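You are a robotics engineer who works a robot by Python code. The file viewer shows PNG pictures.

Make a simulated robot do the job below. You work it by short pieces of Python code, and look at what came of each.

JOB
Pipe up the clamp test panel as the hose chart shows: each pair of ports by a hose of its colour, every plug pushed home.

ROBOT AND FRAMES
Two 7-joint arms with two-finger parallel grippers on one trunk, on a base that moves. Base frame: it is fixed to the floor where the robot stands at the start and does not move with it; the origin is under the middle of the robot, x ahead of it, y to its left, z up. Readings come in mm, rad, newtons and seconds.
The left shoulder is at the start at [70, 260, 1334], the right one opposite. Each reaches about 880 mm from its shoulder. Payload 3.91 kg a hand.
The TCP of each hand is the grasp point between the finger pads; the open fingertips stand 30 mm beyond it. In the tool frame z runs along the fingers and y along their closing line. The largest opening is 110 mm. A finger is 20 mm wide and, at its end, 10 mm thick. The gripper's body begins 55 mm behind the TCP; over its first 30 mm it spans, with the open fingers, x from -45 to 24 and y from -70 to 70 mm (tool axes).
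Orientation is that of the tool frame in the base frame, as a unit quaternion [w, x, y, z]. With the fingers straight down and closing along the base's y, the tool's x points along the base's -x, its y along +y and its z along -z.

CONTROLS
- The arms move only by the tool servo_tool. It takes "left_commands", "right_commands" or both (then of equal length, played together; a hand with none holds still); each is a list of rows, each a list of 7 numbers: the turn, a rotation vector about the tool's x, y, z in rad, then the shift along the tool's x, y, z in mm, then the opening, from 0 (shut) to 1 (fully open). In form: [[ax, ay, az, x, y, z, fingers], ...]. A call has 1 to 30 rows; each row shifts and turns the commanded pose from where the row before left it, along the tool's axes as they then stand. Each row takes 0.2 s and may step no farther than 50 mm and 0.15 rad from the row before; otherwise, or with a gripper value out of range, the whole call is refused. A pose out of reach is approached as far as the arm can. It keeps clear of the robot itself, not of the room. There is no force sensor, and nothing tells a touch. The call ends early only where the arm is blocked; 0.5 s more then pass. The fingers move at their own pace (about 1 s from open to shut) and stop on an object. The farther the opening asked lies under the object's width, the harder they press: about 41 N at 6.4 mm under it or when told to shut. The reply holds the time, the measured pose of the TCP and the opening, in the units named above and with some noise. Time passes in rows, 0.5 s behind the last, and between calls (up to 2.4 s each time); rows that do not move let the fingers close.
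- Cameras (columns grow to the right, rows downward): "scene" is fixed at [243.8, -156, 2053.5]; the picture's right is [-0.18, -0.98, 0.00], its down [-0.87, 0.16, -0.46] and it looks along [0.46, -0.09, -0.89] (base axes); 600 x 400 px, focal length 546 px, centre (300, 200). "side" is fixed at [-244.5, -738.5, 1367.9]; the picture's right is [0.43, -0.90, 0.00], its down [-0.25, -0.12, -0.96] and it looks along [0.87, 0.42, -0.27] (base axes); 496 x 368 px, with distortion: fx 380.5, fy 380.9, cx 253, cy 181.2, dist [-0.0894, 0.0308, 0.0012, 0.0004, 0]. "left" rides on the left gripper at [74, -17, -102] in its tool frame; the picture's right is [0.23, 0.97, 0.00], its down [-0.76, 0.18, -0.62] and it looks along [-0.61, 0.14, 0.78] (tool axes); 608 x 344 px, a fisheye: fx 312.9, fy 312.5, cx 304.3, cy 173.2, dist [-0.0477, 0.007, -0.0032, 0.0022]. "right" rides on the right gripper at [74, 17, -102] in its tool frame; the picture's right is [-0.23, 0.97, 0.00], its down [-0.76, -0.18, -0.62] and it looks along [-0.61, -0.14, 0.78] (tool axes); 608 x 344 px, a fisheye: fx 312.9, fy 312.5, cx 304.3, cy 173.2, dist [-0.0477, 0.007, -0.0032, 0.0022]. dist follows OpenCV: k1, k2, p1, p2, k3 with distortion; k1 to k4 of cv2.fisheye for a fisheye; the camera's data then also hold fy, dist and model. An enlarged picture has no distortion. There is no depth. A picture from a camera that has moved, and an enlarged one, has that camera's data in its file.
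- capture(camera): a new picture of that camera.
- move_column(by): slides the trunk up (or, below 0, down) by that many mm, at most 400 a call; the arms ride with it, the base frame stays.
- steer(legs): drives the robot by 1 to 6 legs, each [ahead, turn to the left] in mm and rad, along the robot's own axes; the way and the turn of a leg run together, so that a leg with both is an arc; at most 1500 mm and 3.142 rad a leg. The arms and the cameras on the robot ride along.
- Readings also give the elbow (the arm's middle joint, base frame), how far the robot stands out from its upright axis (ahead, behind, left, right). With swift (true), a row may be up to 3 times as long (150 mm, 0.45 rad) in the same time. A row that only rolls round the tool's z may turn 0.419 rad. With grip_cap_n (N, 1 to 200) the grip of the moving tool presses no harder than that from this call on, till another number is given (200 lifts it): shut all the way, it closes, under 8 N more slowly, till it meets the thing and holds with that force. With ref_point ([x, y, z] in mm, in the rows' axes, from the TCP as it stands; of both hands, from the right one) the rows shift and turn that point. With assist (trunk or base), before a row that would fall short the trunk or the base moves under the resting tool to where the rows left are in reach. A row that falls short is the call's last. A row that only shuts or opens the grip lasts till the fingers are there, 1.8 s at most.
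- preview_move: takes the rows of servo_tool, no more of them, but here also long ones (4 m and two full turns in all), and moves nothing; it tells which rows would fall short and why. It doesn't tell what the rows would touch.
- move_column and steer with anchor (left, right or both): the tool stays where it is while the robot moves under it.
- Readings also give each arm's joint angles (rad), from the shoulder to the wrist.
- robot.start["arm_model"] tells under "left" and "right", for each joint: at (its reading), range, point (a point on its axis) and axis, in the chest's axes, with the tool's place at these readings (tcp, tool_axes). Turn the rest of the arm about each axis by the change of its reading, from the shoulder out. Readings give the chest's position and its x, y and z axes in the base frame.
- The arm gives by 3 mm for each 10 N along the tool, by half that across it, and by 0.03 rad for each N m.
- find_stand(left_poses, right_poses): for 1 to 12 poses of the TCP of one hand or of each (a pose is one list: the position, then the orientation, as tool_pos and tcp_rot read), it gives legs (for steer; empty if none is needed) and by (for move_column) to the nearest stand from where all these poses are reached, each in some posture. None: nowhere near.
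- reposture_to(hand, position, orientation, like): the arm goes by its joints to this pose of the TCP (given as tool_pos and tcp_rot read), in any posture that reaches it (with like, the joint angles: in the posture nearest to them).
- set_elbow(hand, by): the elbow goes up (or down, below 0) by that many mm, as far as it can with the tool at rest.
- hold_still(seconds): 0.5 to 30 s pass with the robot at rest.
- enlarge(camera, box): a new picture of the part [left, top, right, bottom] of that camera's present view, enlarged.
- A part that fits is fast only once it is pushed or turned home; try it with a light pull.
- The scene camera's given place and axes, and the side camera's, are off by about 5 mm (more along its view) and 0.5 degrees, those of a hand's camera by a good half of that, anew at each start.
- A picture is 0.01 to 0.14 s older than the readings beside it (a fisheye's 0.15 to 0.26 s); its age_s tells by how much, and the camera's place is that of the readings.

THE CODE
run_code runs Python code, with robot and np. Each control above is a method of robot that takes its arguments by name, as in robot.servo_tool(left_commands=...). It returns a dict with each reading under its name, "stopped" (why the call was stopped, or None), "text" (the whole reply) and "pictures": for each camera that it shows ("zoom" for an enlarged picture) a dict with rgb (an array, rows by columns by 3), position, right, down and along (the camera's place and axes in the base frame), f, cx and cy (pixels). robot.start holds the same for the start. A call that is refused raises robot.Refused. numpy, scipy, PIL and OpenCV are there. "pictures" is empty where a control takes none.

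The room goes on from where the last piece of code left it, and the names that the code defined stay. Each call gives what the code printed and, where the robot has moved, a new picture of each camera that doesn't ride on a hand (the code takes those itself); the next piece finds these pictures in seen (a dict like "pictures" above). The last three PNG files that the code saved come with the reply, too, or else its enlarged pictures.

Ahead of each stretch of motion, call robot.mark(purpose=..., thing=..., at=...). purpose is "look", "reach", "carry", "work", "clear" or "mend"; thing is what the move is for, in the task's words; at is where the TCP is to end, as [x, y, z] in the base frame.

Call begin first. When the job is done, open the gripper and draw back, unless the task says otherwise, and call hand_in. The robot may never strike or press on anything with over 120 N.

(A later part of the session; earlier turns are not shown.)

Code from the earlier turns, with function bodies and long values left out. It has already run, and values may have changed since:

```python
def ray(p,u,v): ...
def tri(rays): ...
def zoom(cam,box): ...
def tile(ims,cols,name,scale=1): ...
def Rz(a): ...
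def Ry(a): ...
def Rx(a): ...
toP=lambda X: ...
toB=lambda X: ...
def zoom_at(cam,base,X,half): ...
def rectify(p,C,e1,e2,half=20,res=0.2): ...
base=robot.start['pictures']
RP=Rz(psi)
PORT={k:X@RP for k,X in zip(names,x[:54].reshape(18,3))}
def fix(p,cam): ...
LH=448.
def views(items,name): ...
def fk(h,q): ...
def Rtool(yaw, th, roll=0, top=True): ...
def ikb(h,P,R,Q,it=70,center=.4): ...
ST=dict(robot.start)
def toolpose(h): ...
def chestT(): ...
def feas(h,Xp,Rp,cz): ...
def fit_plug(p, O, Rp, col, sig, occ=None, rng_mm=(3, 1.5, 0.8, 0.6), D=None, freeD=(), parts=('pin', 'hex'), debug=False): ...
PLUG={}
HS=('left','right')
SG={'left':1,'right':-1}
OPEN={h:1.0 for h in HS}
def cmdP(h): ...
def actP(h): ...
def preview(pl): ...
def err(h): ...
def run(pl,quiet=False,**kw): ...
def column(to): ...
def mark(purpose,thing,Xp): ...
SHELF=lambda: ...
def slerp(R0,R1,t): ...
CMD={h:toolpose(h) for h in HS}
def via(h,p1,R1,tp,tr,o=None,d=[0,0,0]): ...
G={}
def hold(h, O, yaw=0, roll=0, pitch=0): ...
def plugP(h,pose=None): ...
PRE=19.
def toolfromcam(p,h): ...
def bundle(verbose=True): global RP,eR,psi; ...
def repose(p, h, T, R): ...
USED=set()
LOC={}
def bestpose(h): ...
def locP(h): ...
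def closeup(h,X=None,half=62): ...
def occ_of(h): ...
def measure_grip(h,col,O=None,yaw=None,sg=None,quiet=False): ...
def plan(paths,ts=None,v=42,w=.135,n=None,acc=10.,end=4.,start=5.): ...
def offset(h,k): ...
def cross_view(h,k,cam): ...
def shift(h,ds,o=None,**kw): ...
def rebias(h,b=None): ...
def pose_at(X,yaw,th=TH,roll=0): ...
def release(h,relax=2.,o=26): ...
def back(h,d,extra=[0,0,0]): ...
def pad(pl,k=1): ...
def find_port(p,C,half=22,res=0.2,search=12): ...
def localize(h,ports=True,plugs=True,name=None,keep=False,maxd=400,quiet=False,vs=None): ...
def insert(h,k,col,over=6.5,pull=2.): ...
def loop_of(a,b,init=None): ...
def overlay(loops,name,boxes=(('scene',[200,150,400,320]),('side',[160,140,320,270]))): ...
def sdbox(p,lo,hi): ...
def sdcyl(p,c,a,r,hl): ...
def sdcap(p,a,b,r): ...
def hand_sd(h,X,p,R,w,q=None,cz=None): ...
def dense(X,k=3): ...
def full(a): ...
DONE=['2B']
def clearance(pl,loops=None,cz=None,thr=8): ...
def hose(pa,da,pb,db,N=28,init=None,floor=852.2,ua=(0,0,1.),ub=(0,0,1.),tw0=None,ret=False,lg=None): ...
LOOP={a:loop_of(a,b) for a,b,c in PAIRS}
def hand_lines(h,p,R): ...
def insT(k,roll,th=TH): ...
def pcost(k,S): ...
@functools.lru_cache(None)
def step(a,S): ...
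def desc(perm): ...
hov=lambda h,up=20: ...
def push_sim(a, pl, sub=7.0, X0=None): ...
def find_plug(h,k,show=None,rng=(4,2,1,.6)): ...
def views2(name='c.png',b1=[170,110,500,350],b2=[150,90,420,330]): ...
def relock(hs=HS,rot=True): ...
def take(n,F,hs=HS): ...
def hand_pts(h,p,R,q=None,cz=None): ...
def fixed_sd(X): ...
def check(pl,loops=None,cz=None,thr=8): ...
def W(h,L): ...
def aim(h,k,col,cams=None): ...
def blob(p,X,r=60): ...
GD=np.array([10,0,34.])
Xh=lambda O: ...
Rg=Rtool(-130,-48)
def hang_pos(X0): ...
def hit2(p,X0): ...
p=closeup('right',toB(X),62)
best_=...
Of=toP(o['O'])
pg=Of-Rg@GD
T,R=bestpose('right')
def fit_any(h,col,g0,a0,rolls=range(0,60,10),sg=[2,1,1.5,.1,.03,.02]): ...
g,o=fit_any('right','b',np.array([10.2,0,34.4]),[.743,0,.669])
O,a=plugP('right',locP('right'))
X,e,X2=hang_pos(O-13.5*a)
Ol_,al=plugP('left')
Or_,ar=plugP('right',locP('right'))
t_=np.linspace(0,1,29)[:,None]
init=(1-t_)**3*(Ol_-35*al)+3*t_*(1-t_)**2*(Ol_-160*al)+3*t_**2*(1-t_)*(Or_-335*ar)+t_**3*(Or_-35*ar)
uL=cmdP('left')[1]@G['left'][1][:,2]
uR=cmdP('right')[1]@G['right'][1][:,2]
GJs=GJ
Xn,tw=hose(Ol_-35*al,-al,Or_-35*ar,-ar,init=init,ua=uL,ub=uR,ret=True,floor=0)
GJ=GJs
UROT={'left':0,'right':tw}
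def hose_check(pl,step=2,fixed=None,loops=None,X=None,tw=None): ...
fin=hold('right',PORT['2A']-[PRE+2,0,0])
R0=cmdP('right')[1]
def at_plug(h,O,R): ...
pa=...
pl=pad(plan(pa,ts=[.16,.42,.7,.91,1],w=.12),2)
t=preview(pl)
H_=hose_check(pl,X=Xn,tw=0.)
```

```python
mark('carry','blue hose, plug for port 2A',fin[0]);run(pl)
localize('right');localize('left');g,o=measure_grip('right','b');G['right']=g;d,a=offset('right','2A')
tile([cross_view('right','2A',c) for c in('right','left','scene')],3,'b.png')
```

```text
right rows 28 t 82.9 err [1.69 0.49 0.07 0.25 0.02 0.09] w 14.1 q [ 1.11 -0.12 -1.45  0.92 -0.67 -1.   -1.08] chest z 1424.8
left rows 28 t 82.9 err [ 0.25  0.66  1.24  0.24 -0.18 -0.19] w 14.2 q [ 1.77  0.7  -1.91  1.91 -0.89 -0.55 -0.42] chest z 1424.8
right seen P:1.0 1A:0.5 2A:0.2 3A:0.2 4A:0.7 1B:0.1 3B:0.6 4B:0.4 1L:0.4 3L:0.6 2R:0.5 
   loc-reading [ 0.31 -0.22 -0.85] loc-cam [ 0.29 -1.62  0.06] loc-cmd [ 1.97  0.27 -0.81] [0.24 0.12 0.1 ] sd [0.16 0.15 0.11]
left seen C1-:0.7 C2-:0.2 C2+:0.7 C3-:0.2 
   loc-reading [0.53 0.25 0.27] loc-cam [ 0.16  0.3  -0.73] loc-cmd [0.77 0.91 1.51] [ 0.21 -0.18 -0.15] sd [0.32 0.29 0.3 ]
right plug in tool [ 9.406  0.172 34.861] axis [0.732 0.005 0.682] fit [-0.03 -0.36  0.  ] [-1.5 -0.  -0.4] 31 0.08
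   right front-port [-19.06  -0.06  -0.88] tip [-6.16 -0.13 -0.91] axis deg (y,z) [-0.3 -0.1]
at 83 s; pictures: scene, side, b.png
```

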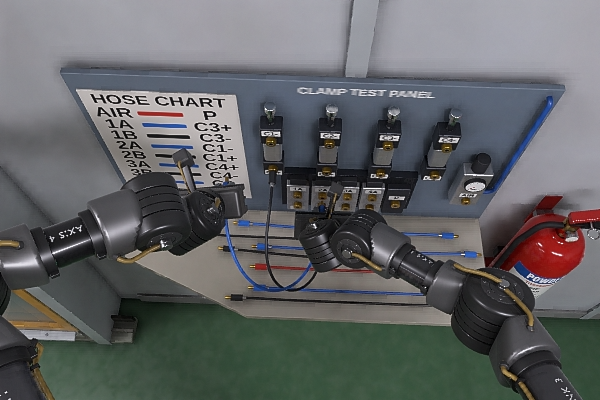

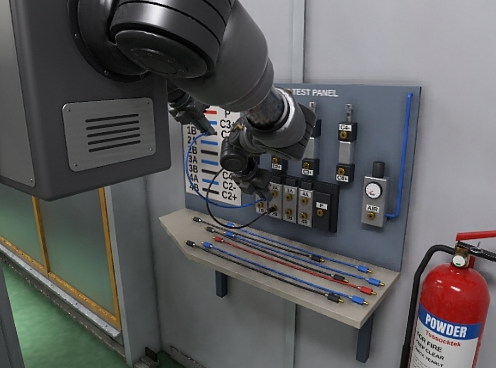

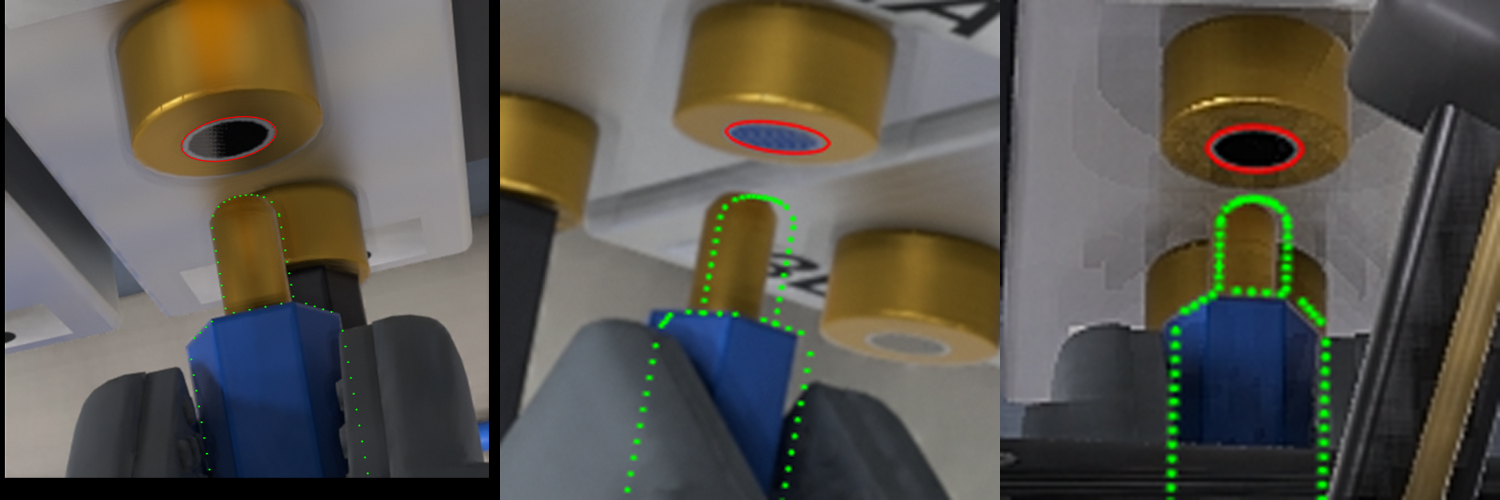

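```python
def multi(h,col,cams,g=None,name='b.png',parts=('pin','hex')):
    g=g or G[h];T,R=bestpose(h);O=T+R@g[0];Rp=R@g[1];rays=[];ims=[];occ=occ_of(h)
    for c in cams:
        p=closeup(c,O,45) if c in HS else fix(zoom_at(c,fix(base[c],c),O,{'scene':50,'side':42}[c]),c)
        v=O-p['position'];v/=np.linalg.norm(v);vl=Rp.T@v;Wm=np.zeros((6,6));Wm[:3,:3]=np.eye(3)/2+np.outer(vl,vl)*20;Wm[3:,3:]=np.diag([20,300,300])
        o=fit_plug(p,O,Rp,col,Wm,occ=occ,rng_mm=(2.5,1.2,.7,.5),parts=parts)
        if not o: continue
        d=o['O']-p['position'];rays.append((p['position'],d/np.linalg.norm(d)));ims.append(o['im']);print('  ',c,np.round(toP(o['O']-O),2),o['n'],round(o['rms'],2))
    X,e=tri(rays);print('  triangulated shift',np.round(toP(X-O),2),np.round(e,2));tile(ims,4,name,1.5);return ((X-T)@R,g[1])
g0=(np.array([9.45,-.2,34.86]),G['right'][1]@Rz(.007))
g=multi('right','b',('right','left','scene'),g0);print(g[0])
```

```text
right [-0.1  -0.13 -0.05] 36 0.18
   left [-0.21  0.98 -0.72] 38 0.1
   scene [-0.55  0.96 -0.32] 29 0.18
  triangulated shift [ 0.23  0.44 -1.71] [0.42 0.18 0.48]
[ 8.455 -0.632 36.274]
at 83 s; pictures: b.png
```

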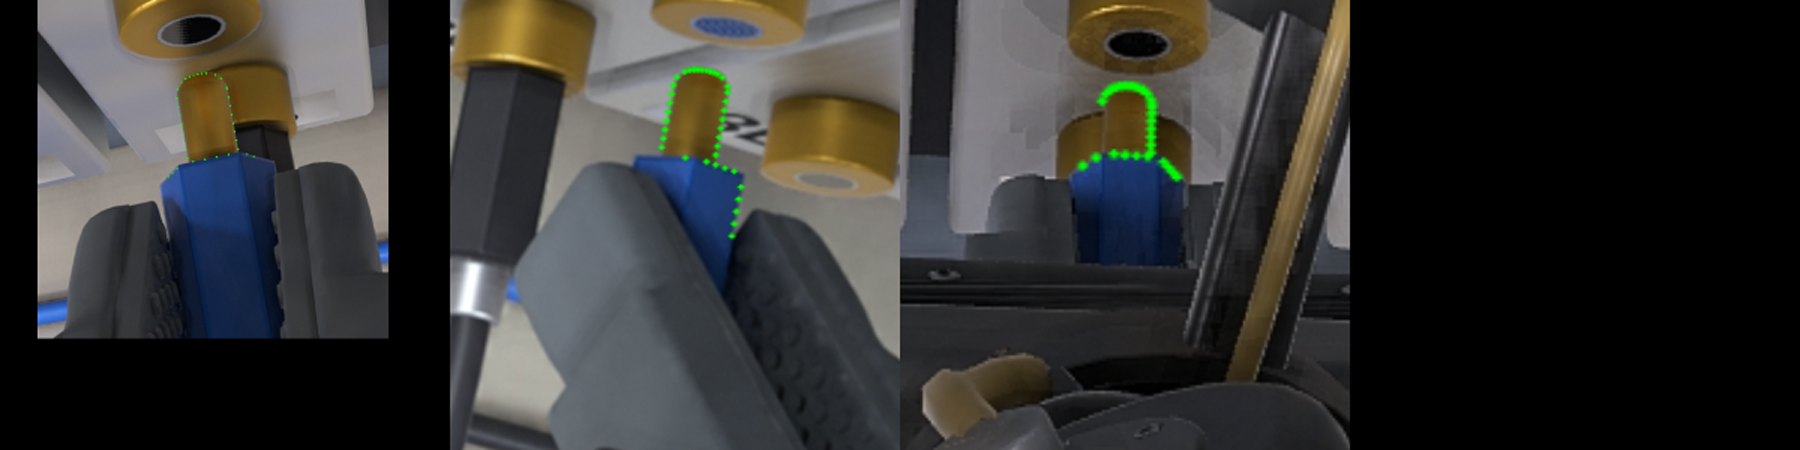

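```python
G['right']=(np.array([8.45,-.4,36.27]),g[1]);offset('right','2A')
ok=insert('right','2A','b');print(ok)
```

```text
right front-port [-18.8    0.52  -2.56] tip [-5.9   0.54 -2.58] axis deg (y,z) [ 0.1 -0.1]
entered [-2.5  0.1 -1.7]
pressed [-6.   1.6 -0.4] front [-0.47  0.36  0.12] slip [0.7 1.2 0.8]
pulled [ 2.5 -0.7 -0.8] front [0.02 0.29 0.03]
True
at 86 s; pictures: scene, side, b.png
```

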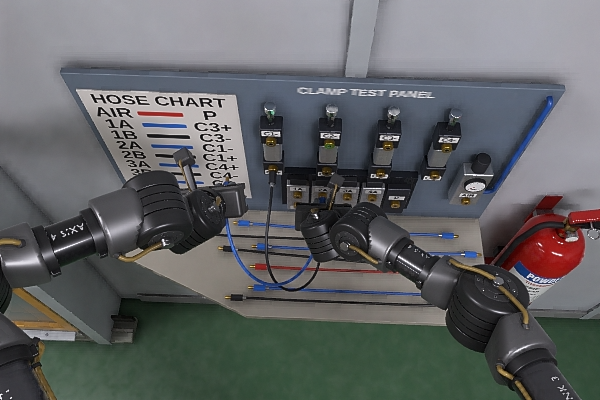

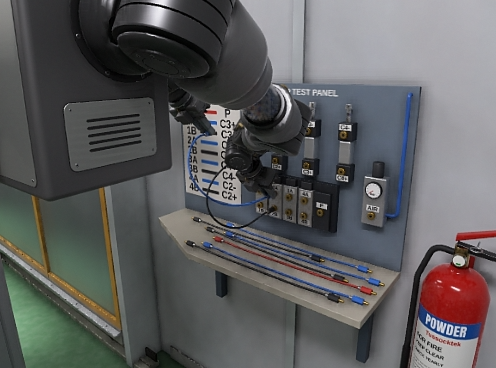

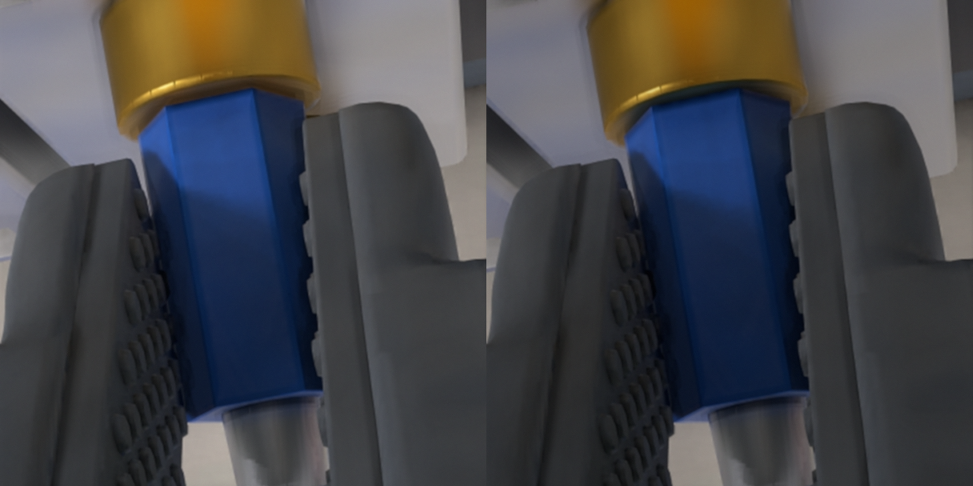

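```python
localize('left',quiet=True)
ims=[]
for k in('2A','2B','C1+'):
    p=closeup('left',toB(PORT[k]-[8,0,0]),45);v=toB(PORT[k])-p['position'];e1=toB([-1,0,0]);e2=np.cross(v,e1);e2/=np.linalg.norm(e2)
    im=rectify(p,toB(PORT[k]-[12,0,0]),e2,e1,26,.1);ims.append(im)
tile(ims,3,'a.png')
```

```text
at 86 s; pictures: a.png
```

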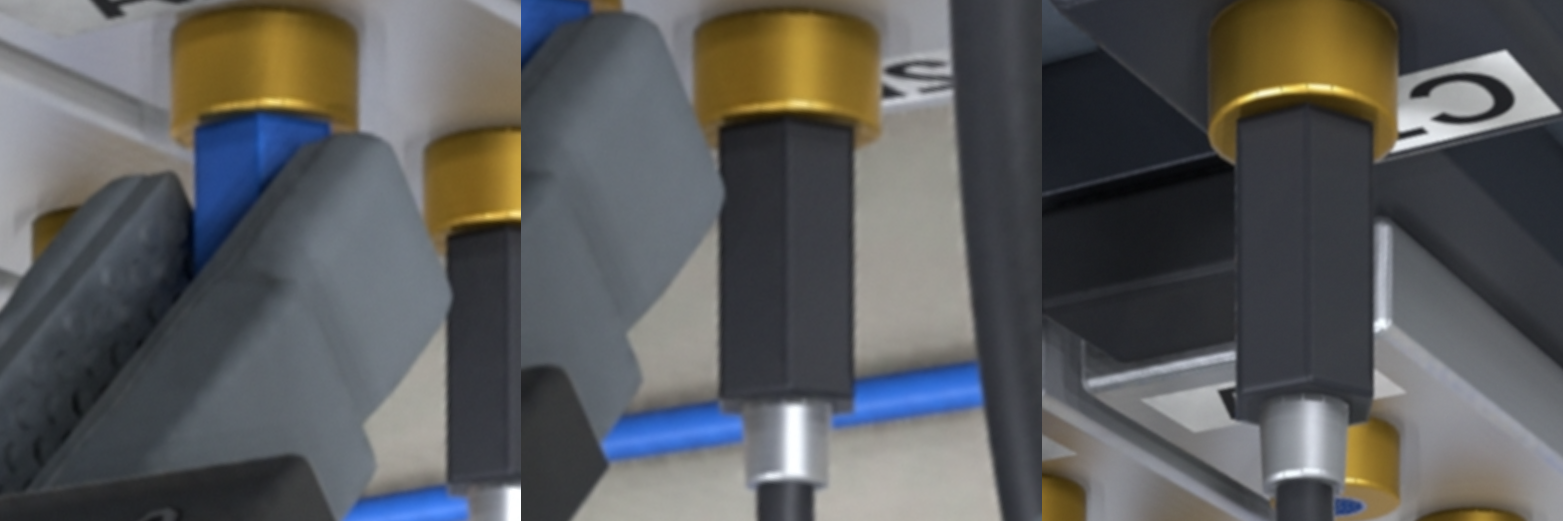

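```python
UROT={'left':0,'right':0}
mark('clear','blue hose at port 2A',[730,-400,1075]);release('right',relax=2.2)
LOC.clear();CMD['left']=toolpose('left')
pa={'right':[(*back('right',38),26),(*back('right',62,[-15,-75,5]),26),(*pose_at([735,-330,1055],-40,15),24),(*pose_at([735,-385,1050],-78,-20),22),(*pose_at([738,-388,1048],-85,-25),22)],
    'left':[(*cmdP('left'),0),(*hold('left',[762,38,1192],2,-9),0),(*hold('left',PORT['C1-']+[-52,18,-3],0,-6),0),(*hold('left',PORT['C1-']+[-28,1,0],0,-5),0),(*hold('left',PORT['C1-']-[PRE,0,0],0,-5),0)]}
pl=pad(plan(pa,ts=[.2,.42,.68,.92,1]),2);t=preview(pl);print(len(pl['left']),t);check(pl)
if t.startswith('every'):
    mark('carry','blue hose, plug for port C1-',pa['left'][-1][0]);run(pl);d=aim('left','C1-','b');g=multi('left','b',('left','scene'),name='a.png')
```

```text
right opened 26.2
23 right hand would fall short: row 15, 16, 17 (row 15: joint 6 at its end (1 is at the shoulder); short by 5.0 mm and 0.07 rad; another posture of the arm reaches the last pose; with assist the robot looks for a place from which the rows are in reach)
right margin -0.04 at 17 near: 
left margin 0.06 at 0 near: 
hand-hand 86 at 1
right hand-panel 27 at 17; left hand-panel 81 at 20;
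at 87 s; pictures: scene, side
```

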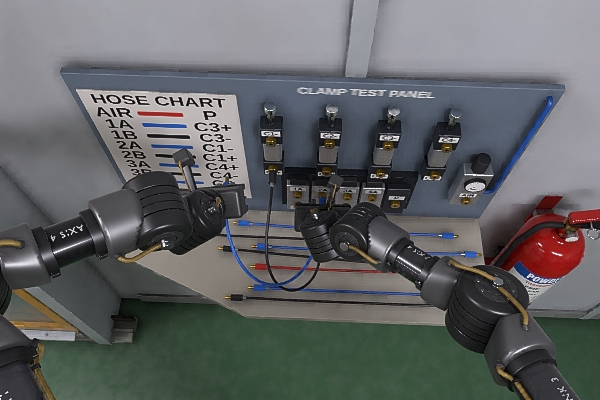

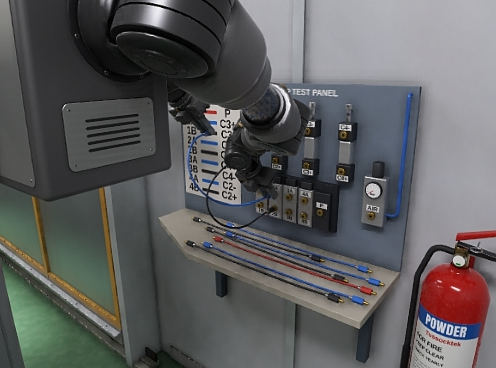

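```python
fin=pose_at([755,-375,1015],-90,-28,20);p1,R1=back('right',62,[-15,-75,5])
pa['right']=[(*back('right',38),26),(p1,R1,26),(*pose_at([745,-330,1035],0,0)[:1],slerp(R1,fin[1],.45),24),(fin[0]+[-3,3,3],slerp(R1,fin[1],.9),22),(*fin,22)]
pa['right'][2]=(np.array([745,-330,1035])-24*pa['right'][2][1][:,2],)+pa['right'][2][1:]
pl=pad(plan(pa,ts=[.2,.42,.68,.92,1]),2);t=preview(pl);print(len(pl['left']),t);check(pl)
if t.startswith('every'):
    mark('carry','blue hose, plug for port C1-',pa['left'][-1][0]);run(pl);d=aim('left','C1-','b');g=multi('left','b',('left','scene'),name='a.png')
```

```text
22 every row is in reach
right margin 0.06 at 19 near: 
left margin 0.06 at 0 near: 
hand-hand 86 at 1
right hand-panel 43 at 19; left hand-panel 81 at 19; 
right rows 22 t 92.0 err [-1.04  1.58  1.14  0.33  0.1   0.49] w 22.1 q [ 0.86  0.5  -0.72  1.28 -1.21 -0.39  0.22] chest z 1424.1
left rows 22 t 92.0 err [ 3.42 -0.64  1.16 -0.29 -0.06  0.1 ] w 14.2 q [ 1.8   0.43 -1.89  1.64 -0.96 -0.44 -0.43] chest z 1424.1
left seen C1-:0.9 C2-:0.4 C2+:0.8 C3-:0.1 
   loc-reading [-2.33  1.03  1.01] loc-cam [-0.24 -0.71 -0.42] loc-cmd [1.07 0.4  2.15] [-0.29  0.01  0.11] sd [0.23 0.18 0.26]
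left plug in tool [ 6.322 -0.247 37.838] axis [ 0.744 -0.001  0.668] fit [0.12 0.06 0.  ] [ 3.  -0.  -0.1] 40 0.12
   left front-port [-17.81   0.46   2.15] tip [-4.91  0.47  2.15] axis deg (y,z) [0. 0.]
   left [-0.   -0.02  0.  ] 38 0.12
   scene [0.22 0.14 0.15] 19 0.14
  triangulated shift [-0.18  0.11  0.73] [0.03 0.03]
at 92 s; pictures: scene, side, b.png, a.png
```

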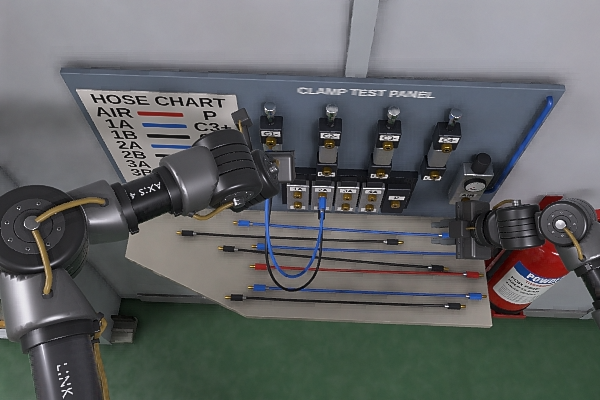

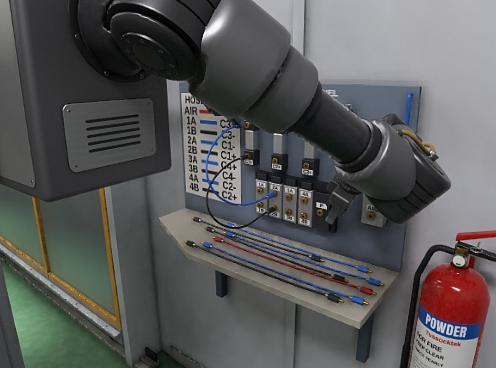

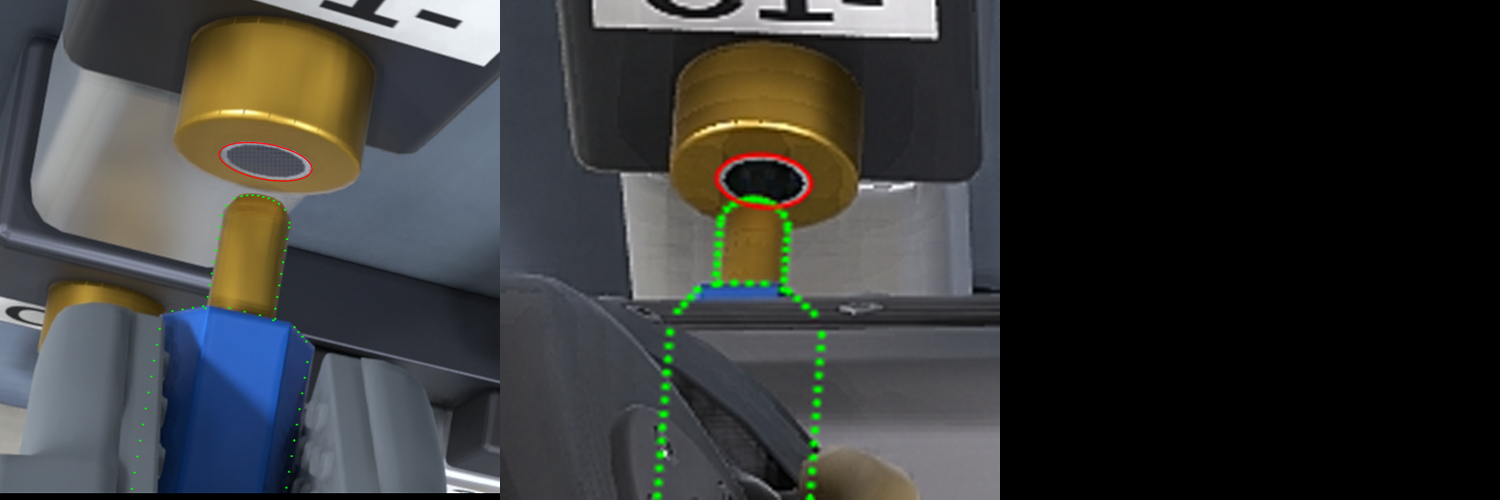

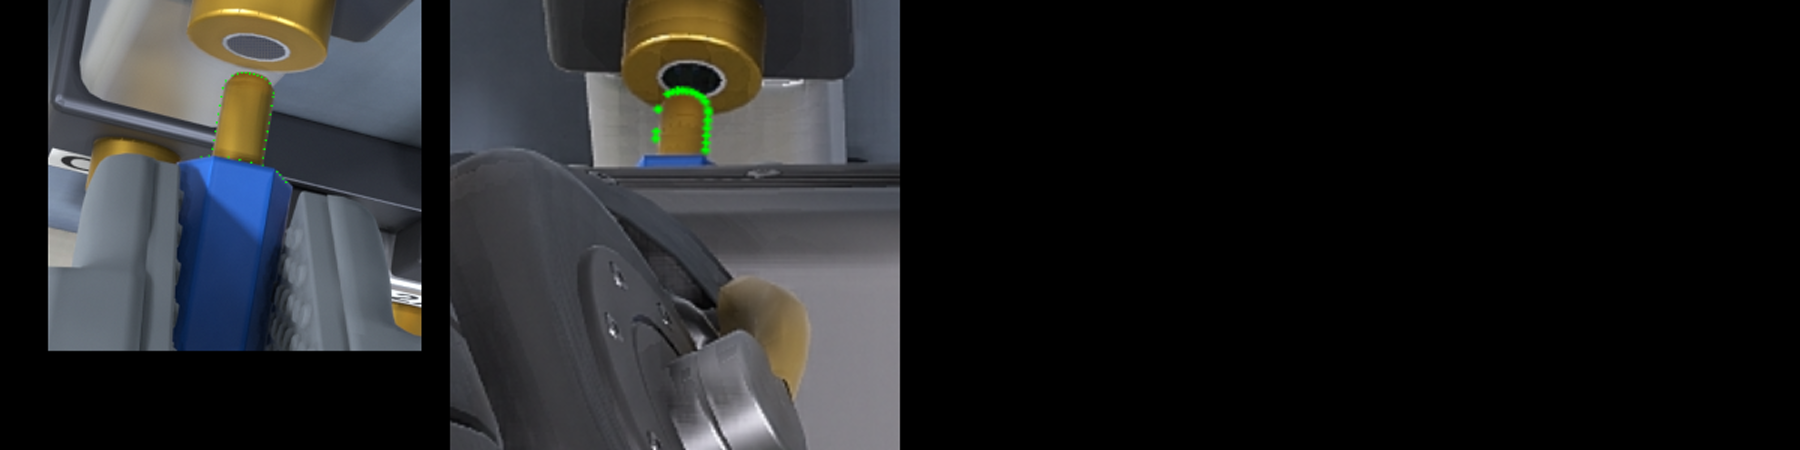

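```python
def insert(h,k,col,over=7.5,pull=2.):
    O,a=plugP(h,locP(h));d=O-PORT[k];p,R=locP(h);pc,Rc=cmdP(h)
    CMD[h]=(toB(pc+(p+R@G[h][0])-(pc+Rc@G[h][0])),CMD[h][1])
    pc,Rc=cmdP(h);home=pc-d;e0=err(h)[:3];mark('work','plug into port '+k,home)
    go=lambda xs:run({h:[(home+[x_,0,0],Rc,0) for x_ in xs]},quiet=True)
    x0=d[0];go([min(x0+1.5,-15.5),-13.8,-10.5,-7]);e=err(h)[:3]-e0;print('entered',np.round(e,1))
    if e[0]<-4.2: print('BLOCKED at the mouth');return False
    go([-2,3.5,over,over,over]);e=err(h)[:3]-e0;USED.add(k);localize(h,quiet=True)
    d1=plugP(h,locP(h))[0]-PORT[k];print('pressed',np.round(e,1),'front',np.round(d1,2),'w',ST[h+'_gripper_width']);ims=[closeup(h,half=45)['rgb']]
    if d1[0]<-1.2 or e[0]<-over-2.6:
        print('NOT HOME');tile(ims,2,'b.png');return False
    go([2.5,.4-pull,.4-pull,.4-pull]);e=err(h)[:3]-e0;localize(h,quiet=True);d2=plugP(h,locP(h))[0]-PORT[k];print('pulled',np.round(e,1),'front',np.round(d2,2))
    ims.append(closeup(h,half=45)['rgb']);tile(ims,2,'b.png',.8)
    return d2[0]>d1[0]-1.0
ok=insert('left','C1-','b');print(ok)
```

```text
entered [-4.8  0.5  0.4]
BLOCKED at the mouth
False
at 93 s; pictures: scene, side
```

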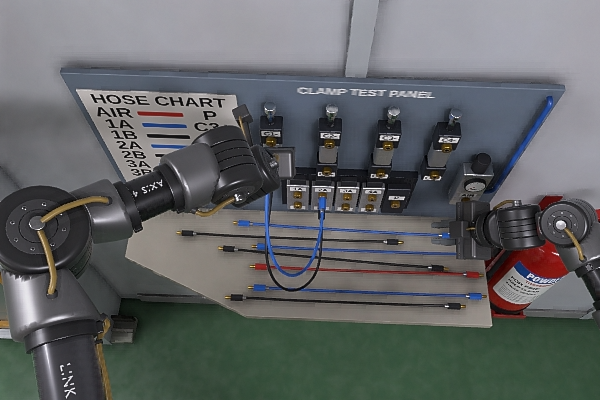

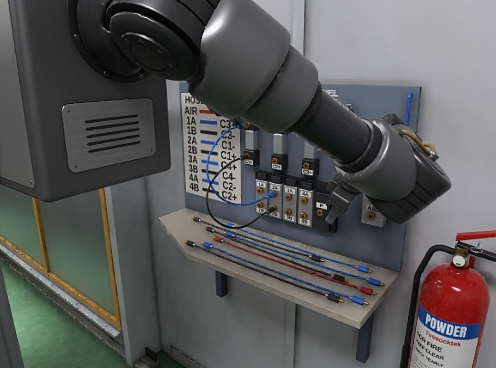

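```python
USED.add('C1-');localize('left');g,o=measure_grip('left','b');d,a=offset('left','C1-');tile([cross_view('left','C1-',c) for c in('left','scene')]+[closeup('left',half=45)['rgb']],3,'b.png')
```

```text
left seen C2-:0.4 
   loc-reading [-0.65  0.31  0.23] loc-cam [-2.05  0.44 -0.87] loc-cmd [-3.16 -0.27 -0.38] [-0.39  0.16 -0.07] sd [0.28 0.46 0.4 ]
left plug in tool [ 6.247 -0.093 37.784] axis [ 0.744 -0.001  0.668] fit [-0.09 -0.15 -0.  ] [-2.1  0.   0. ] 28 0.13
   left front-port [-10.18  -0.33  -0.41] tip [ 2.72 -0.36 -0.45] axis deg (y,z) [-0.1 -0.1]
at 93 s; pictures: b.png
```

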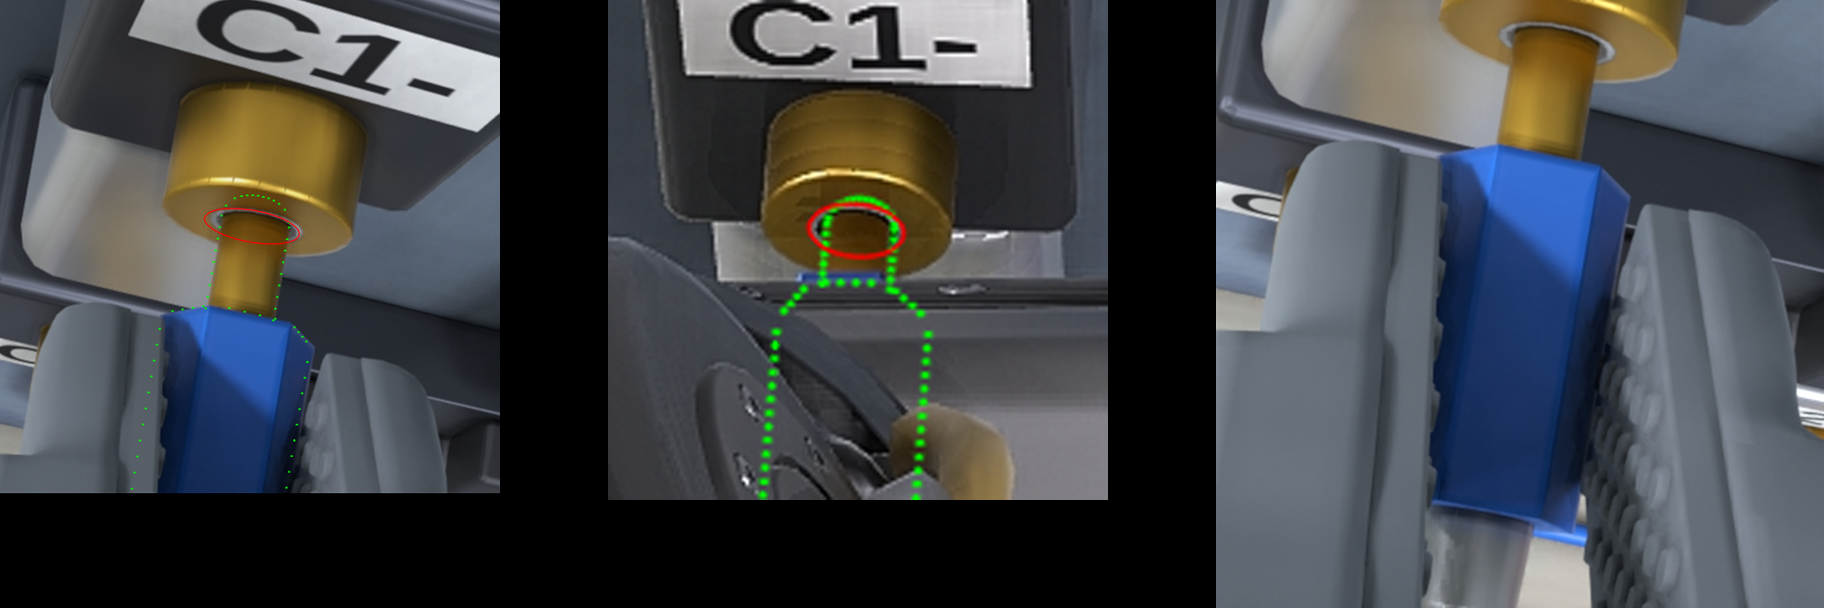

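```python
HOME={}
def enter(h,k):
    O,a=plugP(h,locP(h));d=O-PORT[k];p,R=locP(h);pc,Rc=cmdP(h)
    CMD[h]=(toB(pc+(p+R@G[h][0])-(pc+Rc@G[h][0])),CMD[h][1])
    pc,Rc=cmdP(h);home=pc-d;HOME[h]=(home,Rc);mark('work','plug into port '+k,home)
    run({h:[(home+[x_,0,0],Rc,0) for x_ in[min(d[0]+1.5,-15.5),-13.8,-10,-6.5,-6]]},quiet=True)
    USED.add(k);localize(h,quiet=True);d=plugP(h,locP(h))[0]-PORT[k];print('entered: front',np.round(d,2))
    if d[0]<-11: tile([closeup(h,half=45)['rgb']],1,'b.png');print('BLOCKED?');return False
    return True
def seat(h,k,over=7.5,pull=2.):
    home,Rc=HOME[h];go=lambda xs:run({h:[(home+[x_,0,0],Rc,0) for x_ in xs]},quiet=True)
    go([-1,4,over,over,over]);localize(h,quiet=True)
    d1=plugP(h,locP(h))[0]-PORT[k];print('pressed: front',np.round(d1,2),'w',ST[h+'_gripper_width']);ims=[closeup(h,half=45)['rgb']]
    if d1[0]<-1.3:
        print('NOT HOME');tile(ims,2,'b.png');return False
    go([2.5,.4-pull,.4-pull,.4-pull]);localize(h,quiet=True);d2=plugP(h,locP(h))[0]-PORT[k];print('pulled: front',np.round(d2,2))
    ims.append(closeup(h,half=45)['rgb']);tile(ims,2,'b.png',.8)
    return d2[0]>max(d1[0]-1.0,-1.)
def insert(h,k): return enter(h,k) and seat(h,k)
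HOME['left']=(cmdP('left')[0]+[7,0,0],cmdP('left')[1]);print(seat('left','C1-'))
```

```text
pressed: front [ 0.52 -0.07  0.07] w 14.2
pulled: front [ 0.77 -0.73 -0.03]
True
at 95 s; pictures: scene, side, b.png
```

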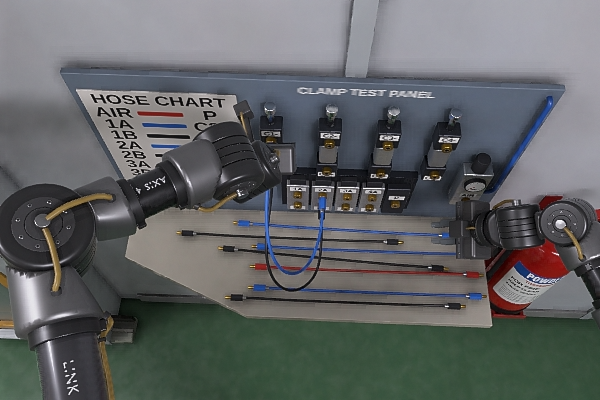

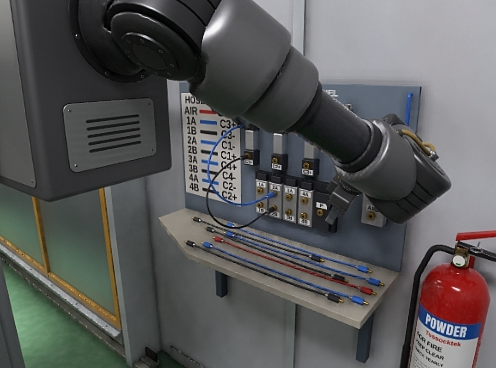

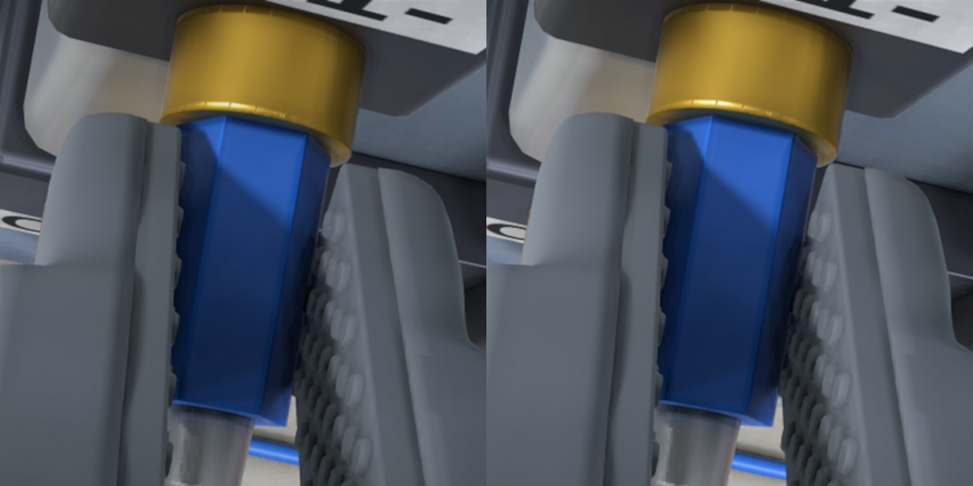

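```python
DONE=['2B','2A']
def follow(h,seq,cz=None,q0=None):
    q=np.array(q0 if q0 is not None else ST[h+'_joint angles'],float)[None];out=[];M=[]
    for p,R,_ in seq:
        P_,R_=feas(h,p,R,cz or ST['chest position'][2]);q,e,mg,pts=ikb(h,P_[None],R_[None],q,it=22,center=.08);out.append(q[0]);M.append(mg[0] if e[0]<2 else -e[0]/300)
    return np.array(M),np.array(out)
def hand_sd(h,X,p,R,w,q=None,cz=None):
    t=(X-p)@R;ta=t.copy();ta[:,1]=np.abs(ta[:,1]);s=-SG[h]
    D={'finger':np.minimum(sdbox(ta,[-10,w/2,0],[10,w/2+10,30]),sdbox(ta,[-10,w/2,-55],[10,w/2+15,0])),'rail':sdbox(t,[-20,-58,-76],[20,58,-55]),'body':np.minimum(sdbox(t,[-26,-56,-105],[24,56,-74]),sdbox(t,[-45,-17,-88],[-20,17,-52])),
       'neck':sdcyl(t,np.array([0,0,-135.]),np.array([0,0,1.]),37,35),'cam':np.minimum(sdcap(t,[78,18*s,-106],[80,18*s,-109],17),sdcap(t,[30,3*s,-135],[74,17*s,-112],7))}
    if q is not None:
        c,Rc=chestT();c=c.copy();c[2]=cz or c[2];tt,Rt,pts,ax=fk(h,q);P=toP(c+pts@Rc.T);A=toP(ax@Rc.T)
        D['wrist']=np.minimum(sdcyl(X,P[5],A[5],39,46),sdcyl(X,P[4],A[4],39,46));D['arm']=sdcap(X,P[4],P[3],36)
    else: D['wrist']=sdcap(t,[0,0,-185],[0,0,-195],52)
    return D
def check(pl,loops=None,cz=None,thr=8,q0=None):
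    N=len(next(iter(pl.values())));pl2={h:pl.get(h,[(*cmdP(h),OPEN[h]*110)]*N) for h in HS};Q={}
    for h,s in pl2.items():
        M,Q[h]=follow(h,s,cz,(q0 or {}).get(h))
        if h not in pl: continue
        txt=[];f=[]
        for i,(p,R,o) in enumerate(s):
            b=(99,)
            for a in (loops if loops is not None else DONE):
                for part,d in hand_sd(h,full(a),p,R,max(o,14),Q[h][i],cz).items():
                    if d.min()-3<b[0]: b=(d.min()-3,a,part)
            if b[0]<thr: txt.append('%d:%.0f %s/%s'%(i,*b))
            f.append(fixed_sd(np.delete(hand_pts(h,p,R,Q[h][i],cz),range(38,50),0)).min())
        print(h,'margin %.2f@%d'%(M.min(),M.argmin()),'panel %d@%d'%(min(f),np.argmin(f)),'q',np.round(Q[h][-1],1),'near:',', '.join(txt))
    hh=[min(d.min() for d in hand_sd('right',hand_pts('left',*pl2['left'][i][:2],Q['left'][i],cz),*pl2['right'][i],Q['right'][i],cz).values()) for i in range(N)]
    print('hand-hand',int(min(hh)),'at',int(np.argmin(hh)));return {h:Q[h][-1] for h in HS}
def fixed_sd(X):
    D=[875.5-X[:,0],sdbox(X,[611,-523,800],[880,327,SHELF()])]
    for i in '1234': c=PORT['C'+i+'+'];D.append(sdbox(X,[c[0]+9.5,c[1]-21,1088],[880,c[1]+21,1300]))
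    c=PORT['1B'];D.append(sdbox(X,[c[0]+9.5,-326,925],[880,c[1]+26,1065]));D.append(sdbox(X,[865,-345,915],[880,-45,1082]));c=PORT['AIR'];D.append(sdbox(X,[c[0]+1,c[1]-31,985],[880,c[1]+31,1160]))
    for k,c in PORT.items(): D.append(sdcap(X,c+[6,0,0],c+[12,0,0],9) if k not in USED else sdcap(X,c-[30,0,0],c+[12,0,0],8))
    return np.min(D,0)
def up_grip(h,O,yaw,th,phi,clear=.4,w=20):
    R=Rtool(np.degrees(yaw),th,-SG[h]*phi);a=Rz(yaw)[:,0];t=np.radians(abs(th))+1e-3
    cs=np.array([[sx*10,sy*(w/2+8.5),30] for sx in(1,-1) for sy in(1,-1)])@R.T;c=R@np.array([10. if th<=0 else -10.,0,30])
    dz=SHELF()+clear-(cs[:,2].min()-c[2])-O[2];dep=-dz;off=min((dep/np.tan(t)-dep*np.tan(t))/2,9.5)
    zc_=R[:,2]-a*(R[:,2]@a);zc_/=np.linalg.norm(zc_)
    return O-(13.5+(off if th>0 else -off))*a+zc_*dz/zc_[2]-c,R
UG={'left':(-18,2),'right':(-35,5)}
ug={h:up_grip(h,*PLUG['2'+h[0].upper()],*UG[h]) for h in HS}
for cz in(1280,1310,1340): print(cz);check({h:[(ug[h][0]+[0,0,18],ug[h][1],20),(*ug[h],20)] for h in HS},cz=cz,q0={h:[.9,.2,-.5,.8,-.5,-1,-1] for h in HS})
mark('clear','blue hose at port C1-',[760,170,1000]);release('left',relax=2.2)
fl=pose_at([770,178,1010],90,-15,-14);p1,R1=back('left',60,[-5,70,-10])
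def mid(X,R): return np.array(X,float)-24*R[:,2],R
pa={'left':[(*back('left',36),26),(p1,R1,26),(*mid([755,135,1130],slerp(R1,fl[1],.4)),24),(*mid([765,175,1030],slerp(R1,fl[1],.88)),20),(*fl,20)]}
pl=plan(pa,ts=[.14,.34,.62,.88,1]);t=preview(pl);print(len(pl['left']),t);check(pl)
```

```text
1280
left margin -0.03@1 panel 16@0 q [ 1.2  0.2  0.4  0.1 -0.  -1.4 -2. ] near: 
right margin 0.33@0 panel -12@1 q [ 1.  -0.   0.4  0.4 -1.  -1.3 -0.8] near: 
hand-hand 463 at 0
1310
left margin -0.06@1 panel 16@0 q [ 1.2  0.2  0.4  0.1 -0.  -1.3 -2. ] near: 
right margin 0.32@1 panel -12@0 q [ 1.  -0.   0.4  0.4 -0.9 -1.2 -0.9] near: 
hand-hand 463 at 0
1340
left margin -0.10@1 panel 16@0 q [ 1.1  0.2  0.4  0.1 -0.  -1.3 -2. ] near: 
right margin 0.25@0 panel -10@0 q [ 1.  -0.   0.5  0.3 -0.6 -1.2 -1.2] near: 
hand-hand 463 at 0
left opened 25.7
19 every row is in reach
left margin 0.43@2 panel 66@18 q [ 1.4  0.6 -1.7  0.8 -1.   0.2  0.2] near: 
hand-hand 334 at 0
at 96 s; pictures: scene, side
```

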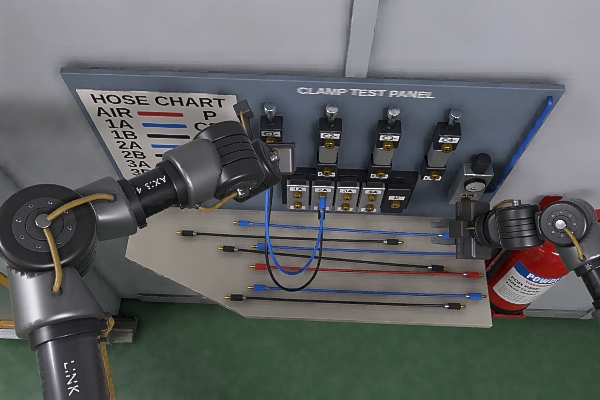

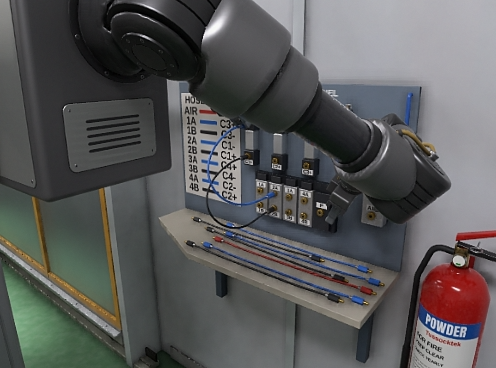

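```python
a=fix(zoom('scene',[490,170,600,320]),'scene');b=fix(zoom('side',[390,220,496,330]),'side');tile([a['rgb'],b['rgb']],2,'a.png');EXT=(a,b)
def scan(h,k,ths,phis,czs):
    for th in ths:
        row=[]
        for phi in phis:
            p,R=up_grip(h,*PLUG[k],th,phi);c=[]
            for cz in czs:
                M,Q=follow(h,[(p+[0,0,150]-[60,0,0],R,20),(p+[0,0,18],R,20),(p+[0,0,18],R,20),(p,R,20)],cz,[1.1,.4,-1.,1.,-.9,-.4,0.])
                f=min(fixed_sd(np.delete(hand_pts(h,pp,R,q,cz),range(38,50),0)).min() for pp,q in((p,Q[3]),(p+[0,0,18],Q[2])))
                l=min(d.min()-3 for a in DONE for d in hand_sd(h,full(a),p,R,20,Q[3],cz).values());c.append('%5.2f/%3d/%3d'%(M[2:].min(),f,min(l,99)))
            row.append(' '.join(c))
        print(h[0],k,'%4d'%th,' | '.join(row))
scan('right','2R',(-40,-30,-20),(8,12,15),(1290,1330));scan('left','2L',(-10,0,10,20),(2,6,10),(1290,1330))
```

```text
r 2R  -40  0.36/ -1/ 99  0.36/ -3/ 99 |  0.38/  8/ 99  0.36/  9/ 99 |  0.41/ 10/ 99  0.45/ 10/ 99
r 2R  -30  0.37/  0/ 99  0.34/  0/ 99 |  0.39/  1/ 99  0.40/  1/ 99 |  0.41/  6/ 99  0.44/  6/ 99
r 2R  -20  0.39/ -5/ 99  0.35/ -5/ 99 |  0.41/ -3/ 99  0.42/ -3/ 99 |  0.43/  2/ 99  0.44/  2/ 99
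l 2L  -10 -0.18/ 16/ 99 -0.10/ 16/ 99 |  0.00/ 22/ 99 -0.05/ 22/ 99 |  0.34/ 28/ 99  0.10/ 28/ 99
l 2L    0 -0.07/ 16/ 92 -0.10/ 16/ 94 |  0.00/ 22/ 99 -0.19/ 22/ 91 |  0.34/ 28/ 99  0.14/ 28/ 99
l 2L   10 -0.09/ 16/ 47 -0.11/ 16/ 56 | -0.01/ 21/ 60 -0.19/ 21/ 53 |  0.32/ 27/ 92  0.09/ 27/ 69
l 2L   20 -0.10/ 15/ 17 -0.14/ 15/ 17 | -0.04/ 21/ 27 -0.08/ 21/ 22 |  0.26/ 26/ 38 -0.02/ 26/ 30
at 96 s; pictures: a.png
```

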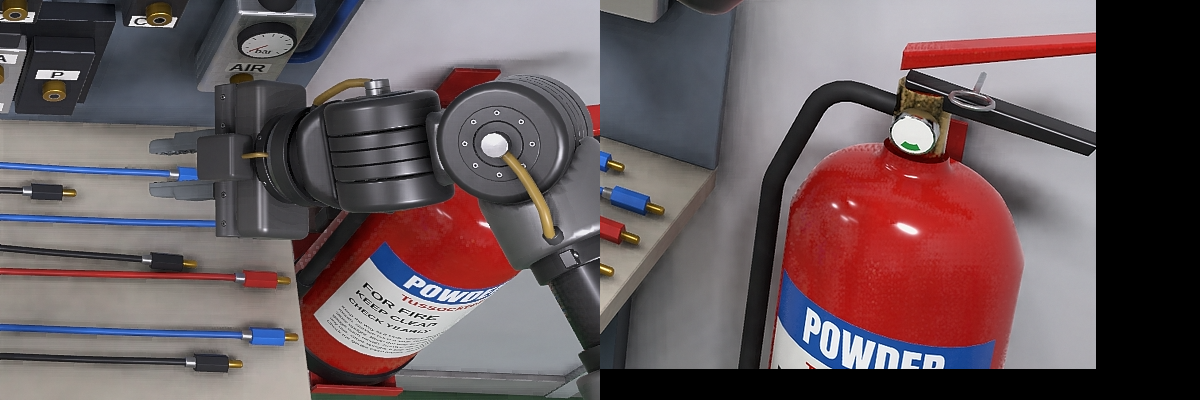

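```python
X,e=tri([ray(fix(base['scene'],'scene'),572,213),ray(fix(base['side'],'side'),457,233)]);print('extinguisher top',toP(X),e)
X,e=tri([ray(fix(base['scene'],'scene'),545,228),ray(fix(base['side'],'side'),433,249)]);print('its hose',toP(X),e)
UG={'left':(-10,15),'right':(-38,15)}
ug={h:up_grip(h,*PLUG['2'+h[0].upper()],*UG[h],w=19) for h in HS}
fl=(ug['left'][0]+[-32,0,110],ug['left'][1]);p1,R1=back('left',60,[-5,70,-10])
pa={'left':[(*back('left',36),26),(p1,R1,26),(*mid([755,135,1120],slerp(R1,fl[1],.4)),24),(*mid([768,178,1000],slerp(R1,fl[1],.88)),20),(*fl,19)]}
pl=plan(pa,ts=[.14,.33,.6,.88,1]);t=preview(pl);print(len(pl['left']),t);check(pl)
if t.startswith('every'):
    mark('reach','rear black hose',ug['left'][0]);run(pl);column(1345)
    for h in HS: CMD[h]=toolpose(h)
    ax=lambda h,d:ug[h][0]+d*np.array([-np.sin(np.radians(15)),0,np.cos(np.radians(15))])
    pl=pad(plan({'left':[(ax('left',14),ug['left'][1],19)],'right':[via('right',ax('right',14),ug['right'][1],.65,.8,19,[-12,0,-8]),(ax('right',14),ug['right'][1],19)]}),2)
    t=preview(pl);print(len(pl['left']),t);check(pl)
```

```text
extinguisher top [ 807.324 -658.745 1024.807] [1.7532329555182709, 1.7532329555181119]
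its hose [ 791.126 -616.732  980.003] [2.373274581017023, 2.373274581017139]
19 every row is in reach
left margin 0.43@2 panel 66@0 q [ 1.3  0.6 -1.6  0.8 -1.   0.1  0.2] near: 
hand-hand 334 at 0
left rows 19 t 100.4 err [-1.78  0.56 -2.14  0.01 -0.25  0.03] w 19.6 q [ 1.31  0.58 -1.74  0.88 -0.89  0.12  0.3 ] chest z 1422.8
column -77.79999999999995 [array([-1. ,  0.6,  1.6,  0.1, -0.2,  0. ]), array([-1.5,  0.8,  1. ,  0.3,  0. ,  0.4])]
8 every row is in reach
left margin 0.42@5 panel 40@5 q [ 1.3  0.4 -1.9  0.5 -0.8  0.3  0.2] near: 
right margin 0.30@0 panel 14@5 q [ 1.   0.3 -1.1  0.6 -1.   0.1  0. ] near: 
hand-hand 453 at 5
at 102 s; pictures: scene, side
```

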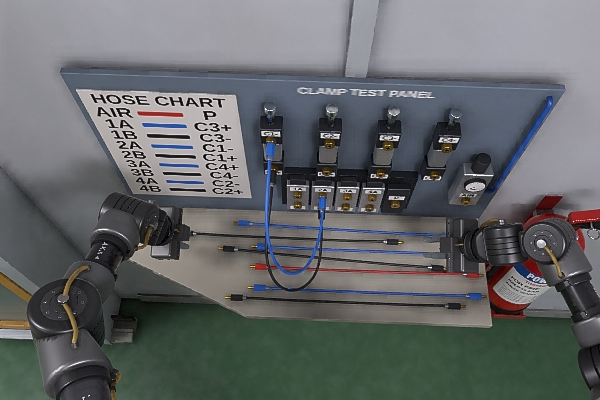

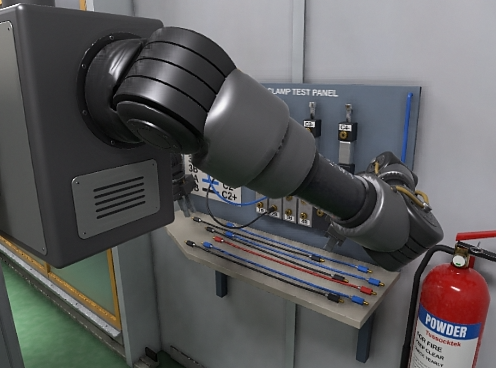

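```python
fixed_sd0=fixed_sd
def fixed_sd(X):
    return np.min([fixed_sd0(X),sdcap(X,[808,-662,500],[808,-662,870],87),sdbox(X,[785,-790,950],[830,-640,1040]),sdcap(X,[800,-645,988],[793,-612,980],11),sdcap(X,[793,-612,980],[793,-580,910],11),sdcap(X,[793,-580,910],[793,-572,700],11)],0)
check(pl)
def up_look(n,hs=HS):
    for h in hs: localize(h)
    F={h:find_plug(h,n+h[0].upper()) for h in hs};tile([F[h][1] for h in hs],2,'a.png',.8);return F
mark('reach','rear black hose',ug['right'][0]);run(pl);F=up_look('2');views2('c.png',[340,160,560,310],[290,170,480,310])
```

```text
left margin 0.42@5 panel 40@5 q [ 1.3  0.4 -1.9  0.5 -0.8  0.3  0.2] near: 
right margin 0.30@0 panel 14@5 q [ 1.   0.3 -1.1  0.6 -1.   0.1  0. ] near: 
hand-hand 453 at 5
left rows 8 t 103.8 err [ 0.06 -0.09 -3.19 -0.08 -0.03 -0.16] w 19.6 q [ 1.28  0.37 -1.88  0.44 -0.83  0.37  0.22] chest z 1347.1
right rows 8 t 103.8 err [ 1.35 -0.15 -0.95 -0.01 -0.11  0.19] w 19.1 q [ 1.02  0.21 -0.85  0.5  -1.06 -0.05 -0.17] chest z 1347.1
left seen 2L:0.4 
   loc-reading [0.61 0.23 0.92] loc-cam [ 0.63  1.41 -1.14] loc-cmd [ 0.72  0.17 -2.26] [-0.02 -0.17 -0.09] sd [0.28 0.37 0.41]
right seen 2R:0.6 
   loc-reading [-0.48 -1.03 -0.04] loc-cam [-0.85 -0.16 -1.17] loc-cmd [ 0.92 -1.17 -0.97] [ 0.05 -0.18  0.08] sd [0.35 0.5  0.34]
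2L moved [-0.31  0.01 -0.01] yaw 89.4 67 0.08
2R moved [0.13 0.28 0.01] yaw -90.0 76 0.22
at 104 s; pictures: scene, side, a.png, c.png
```

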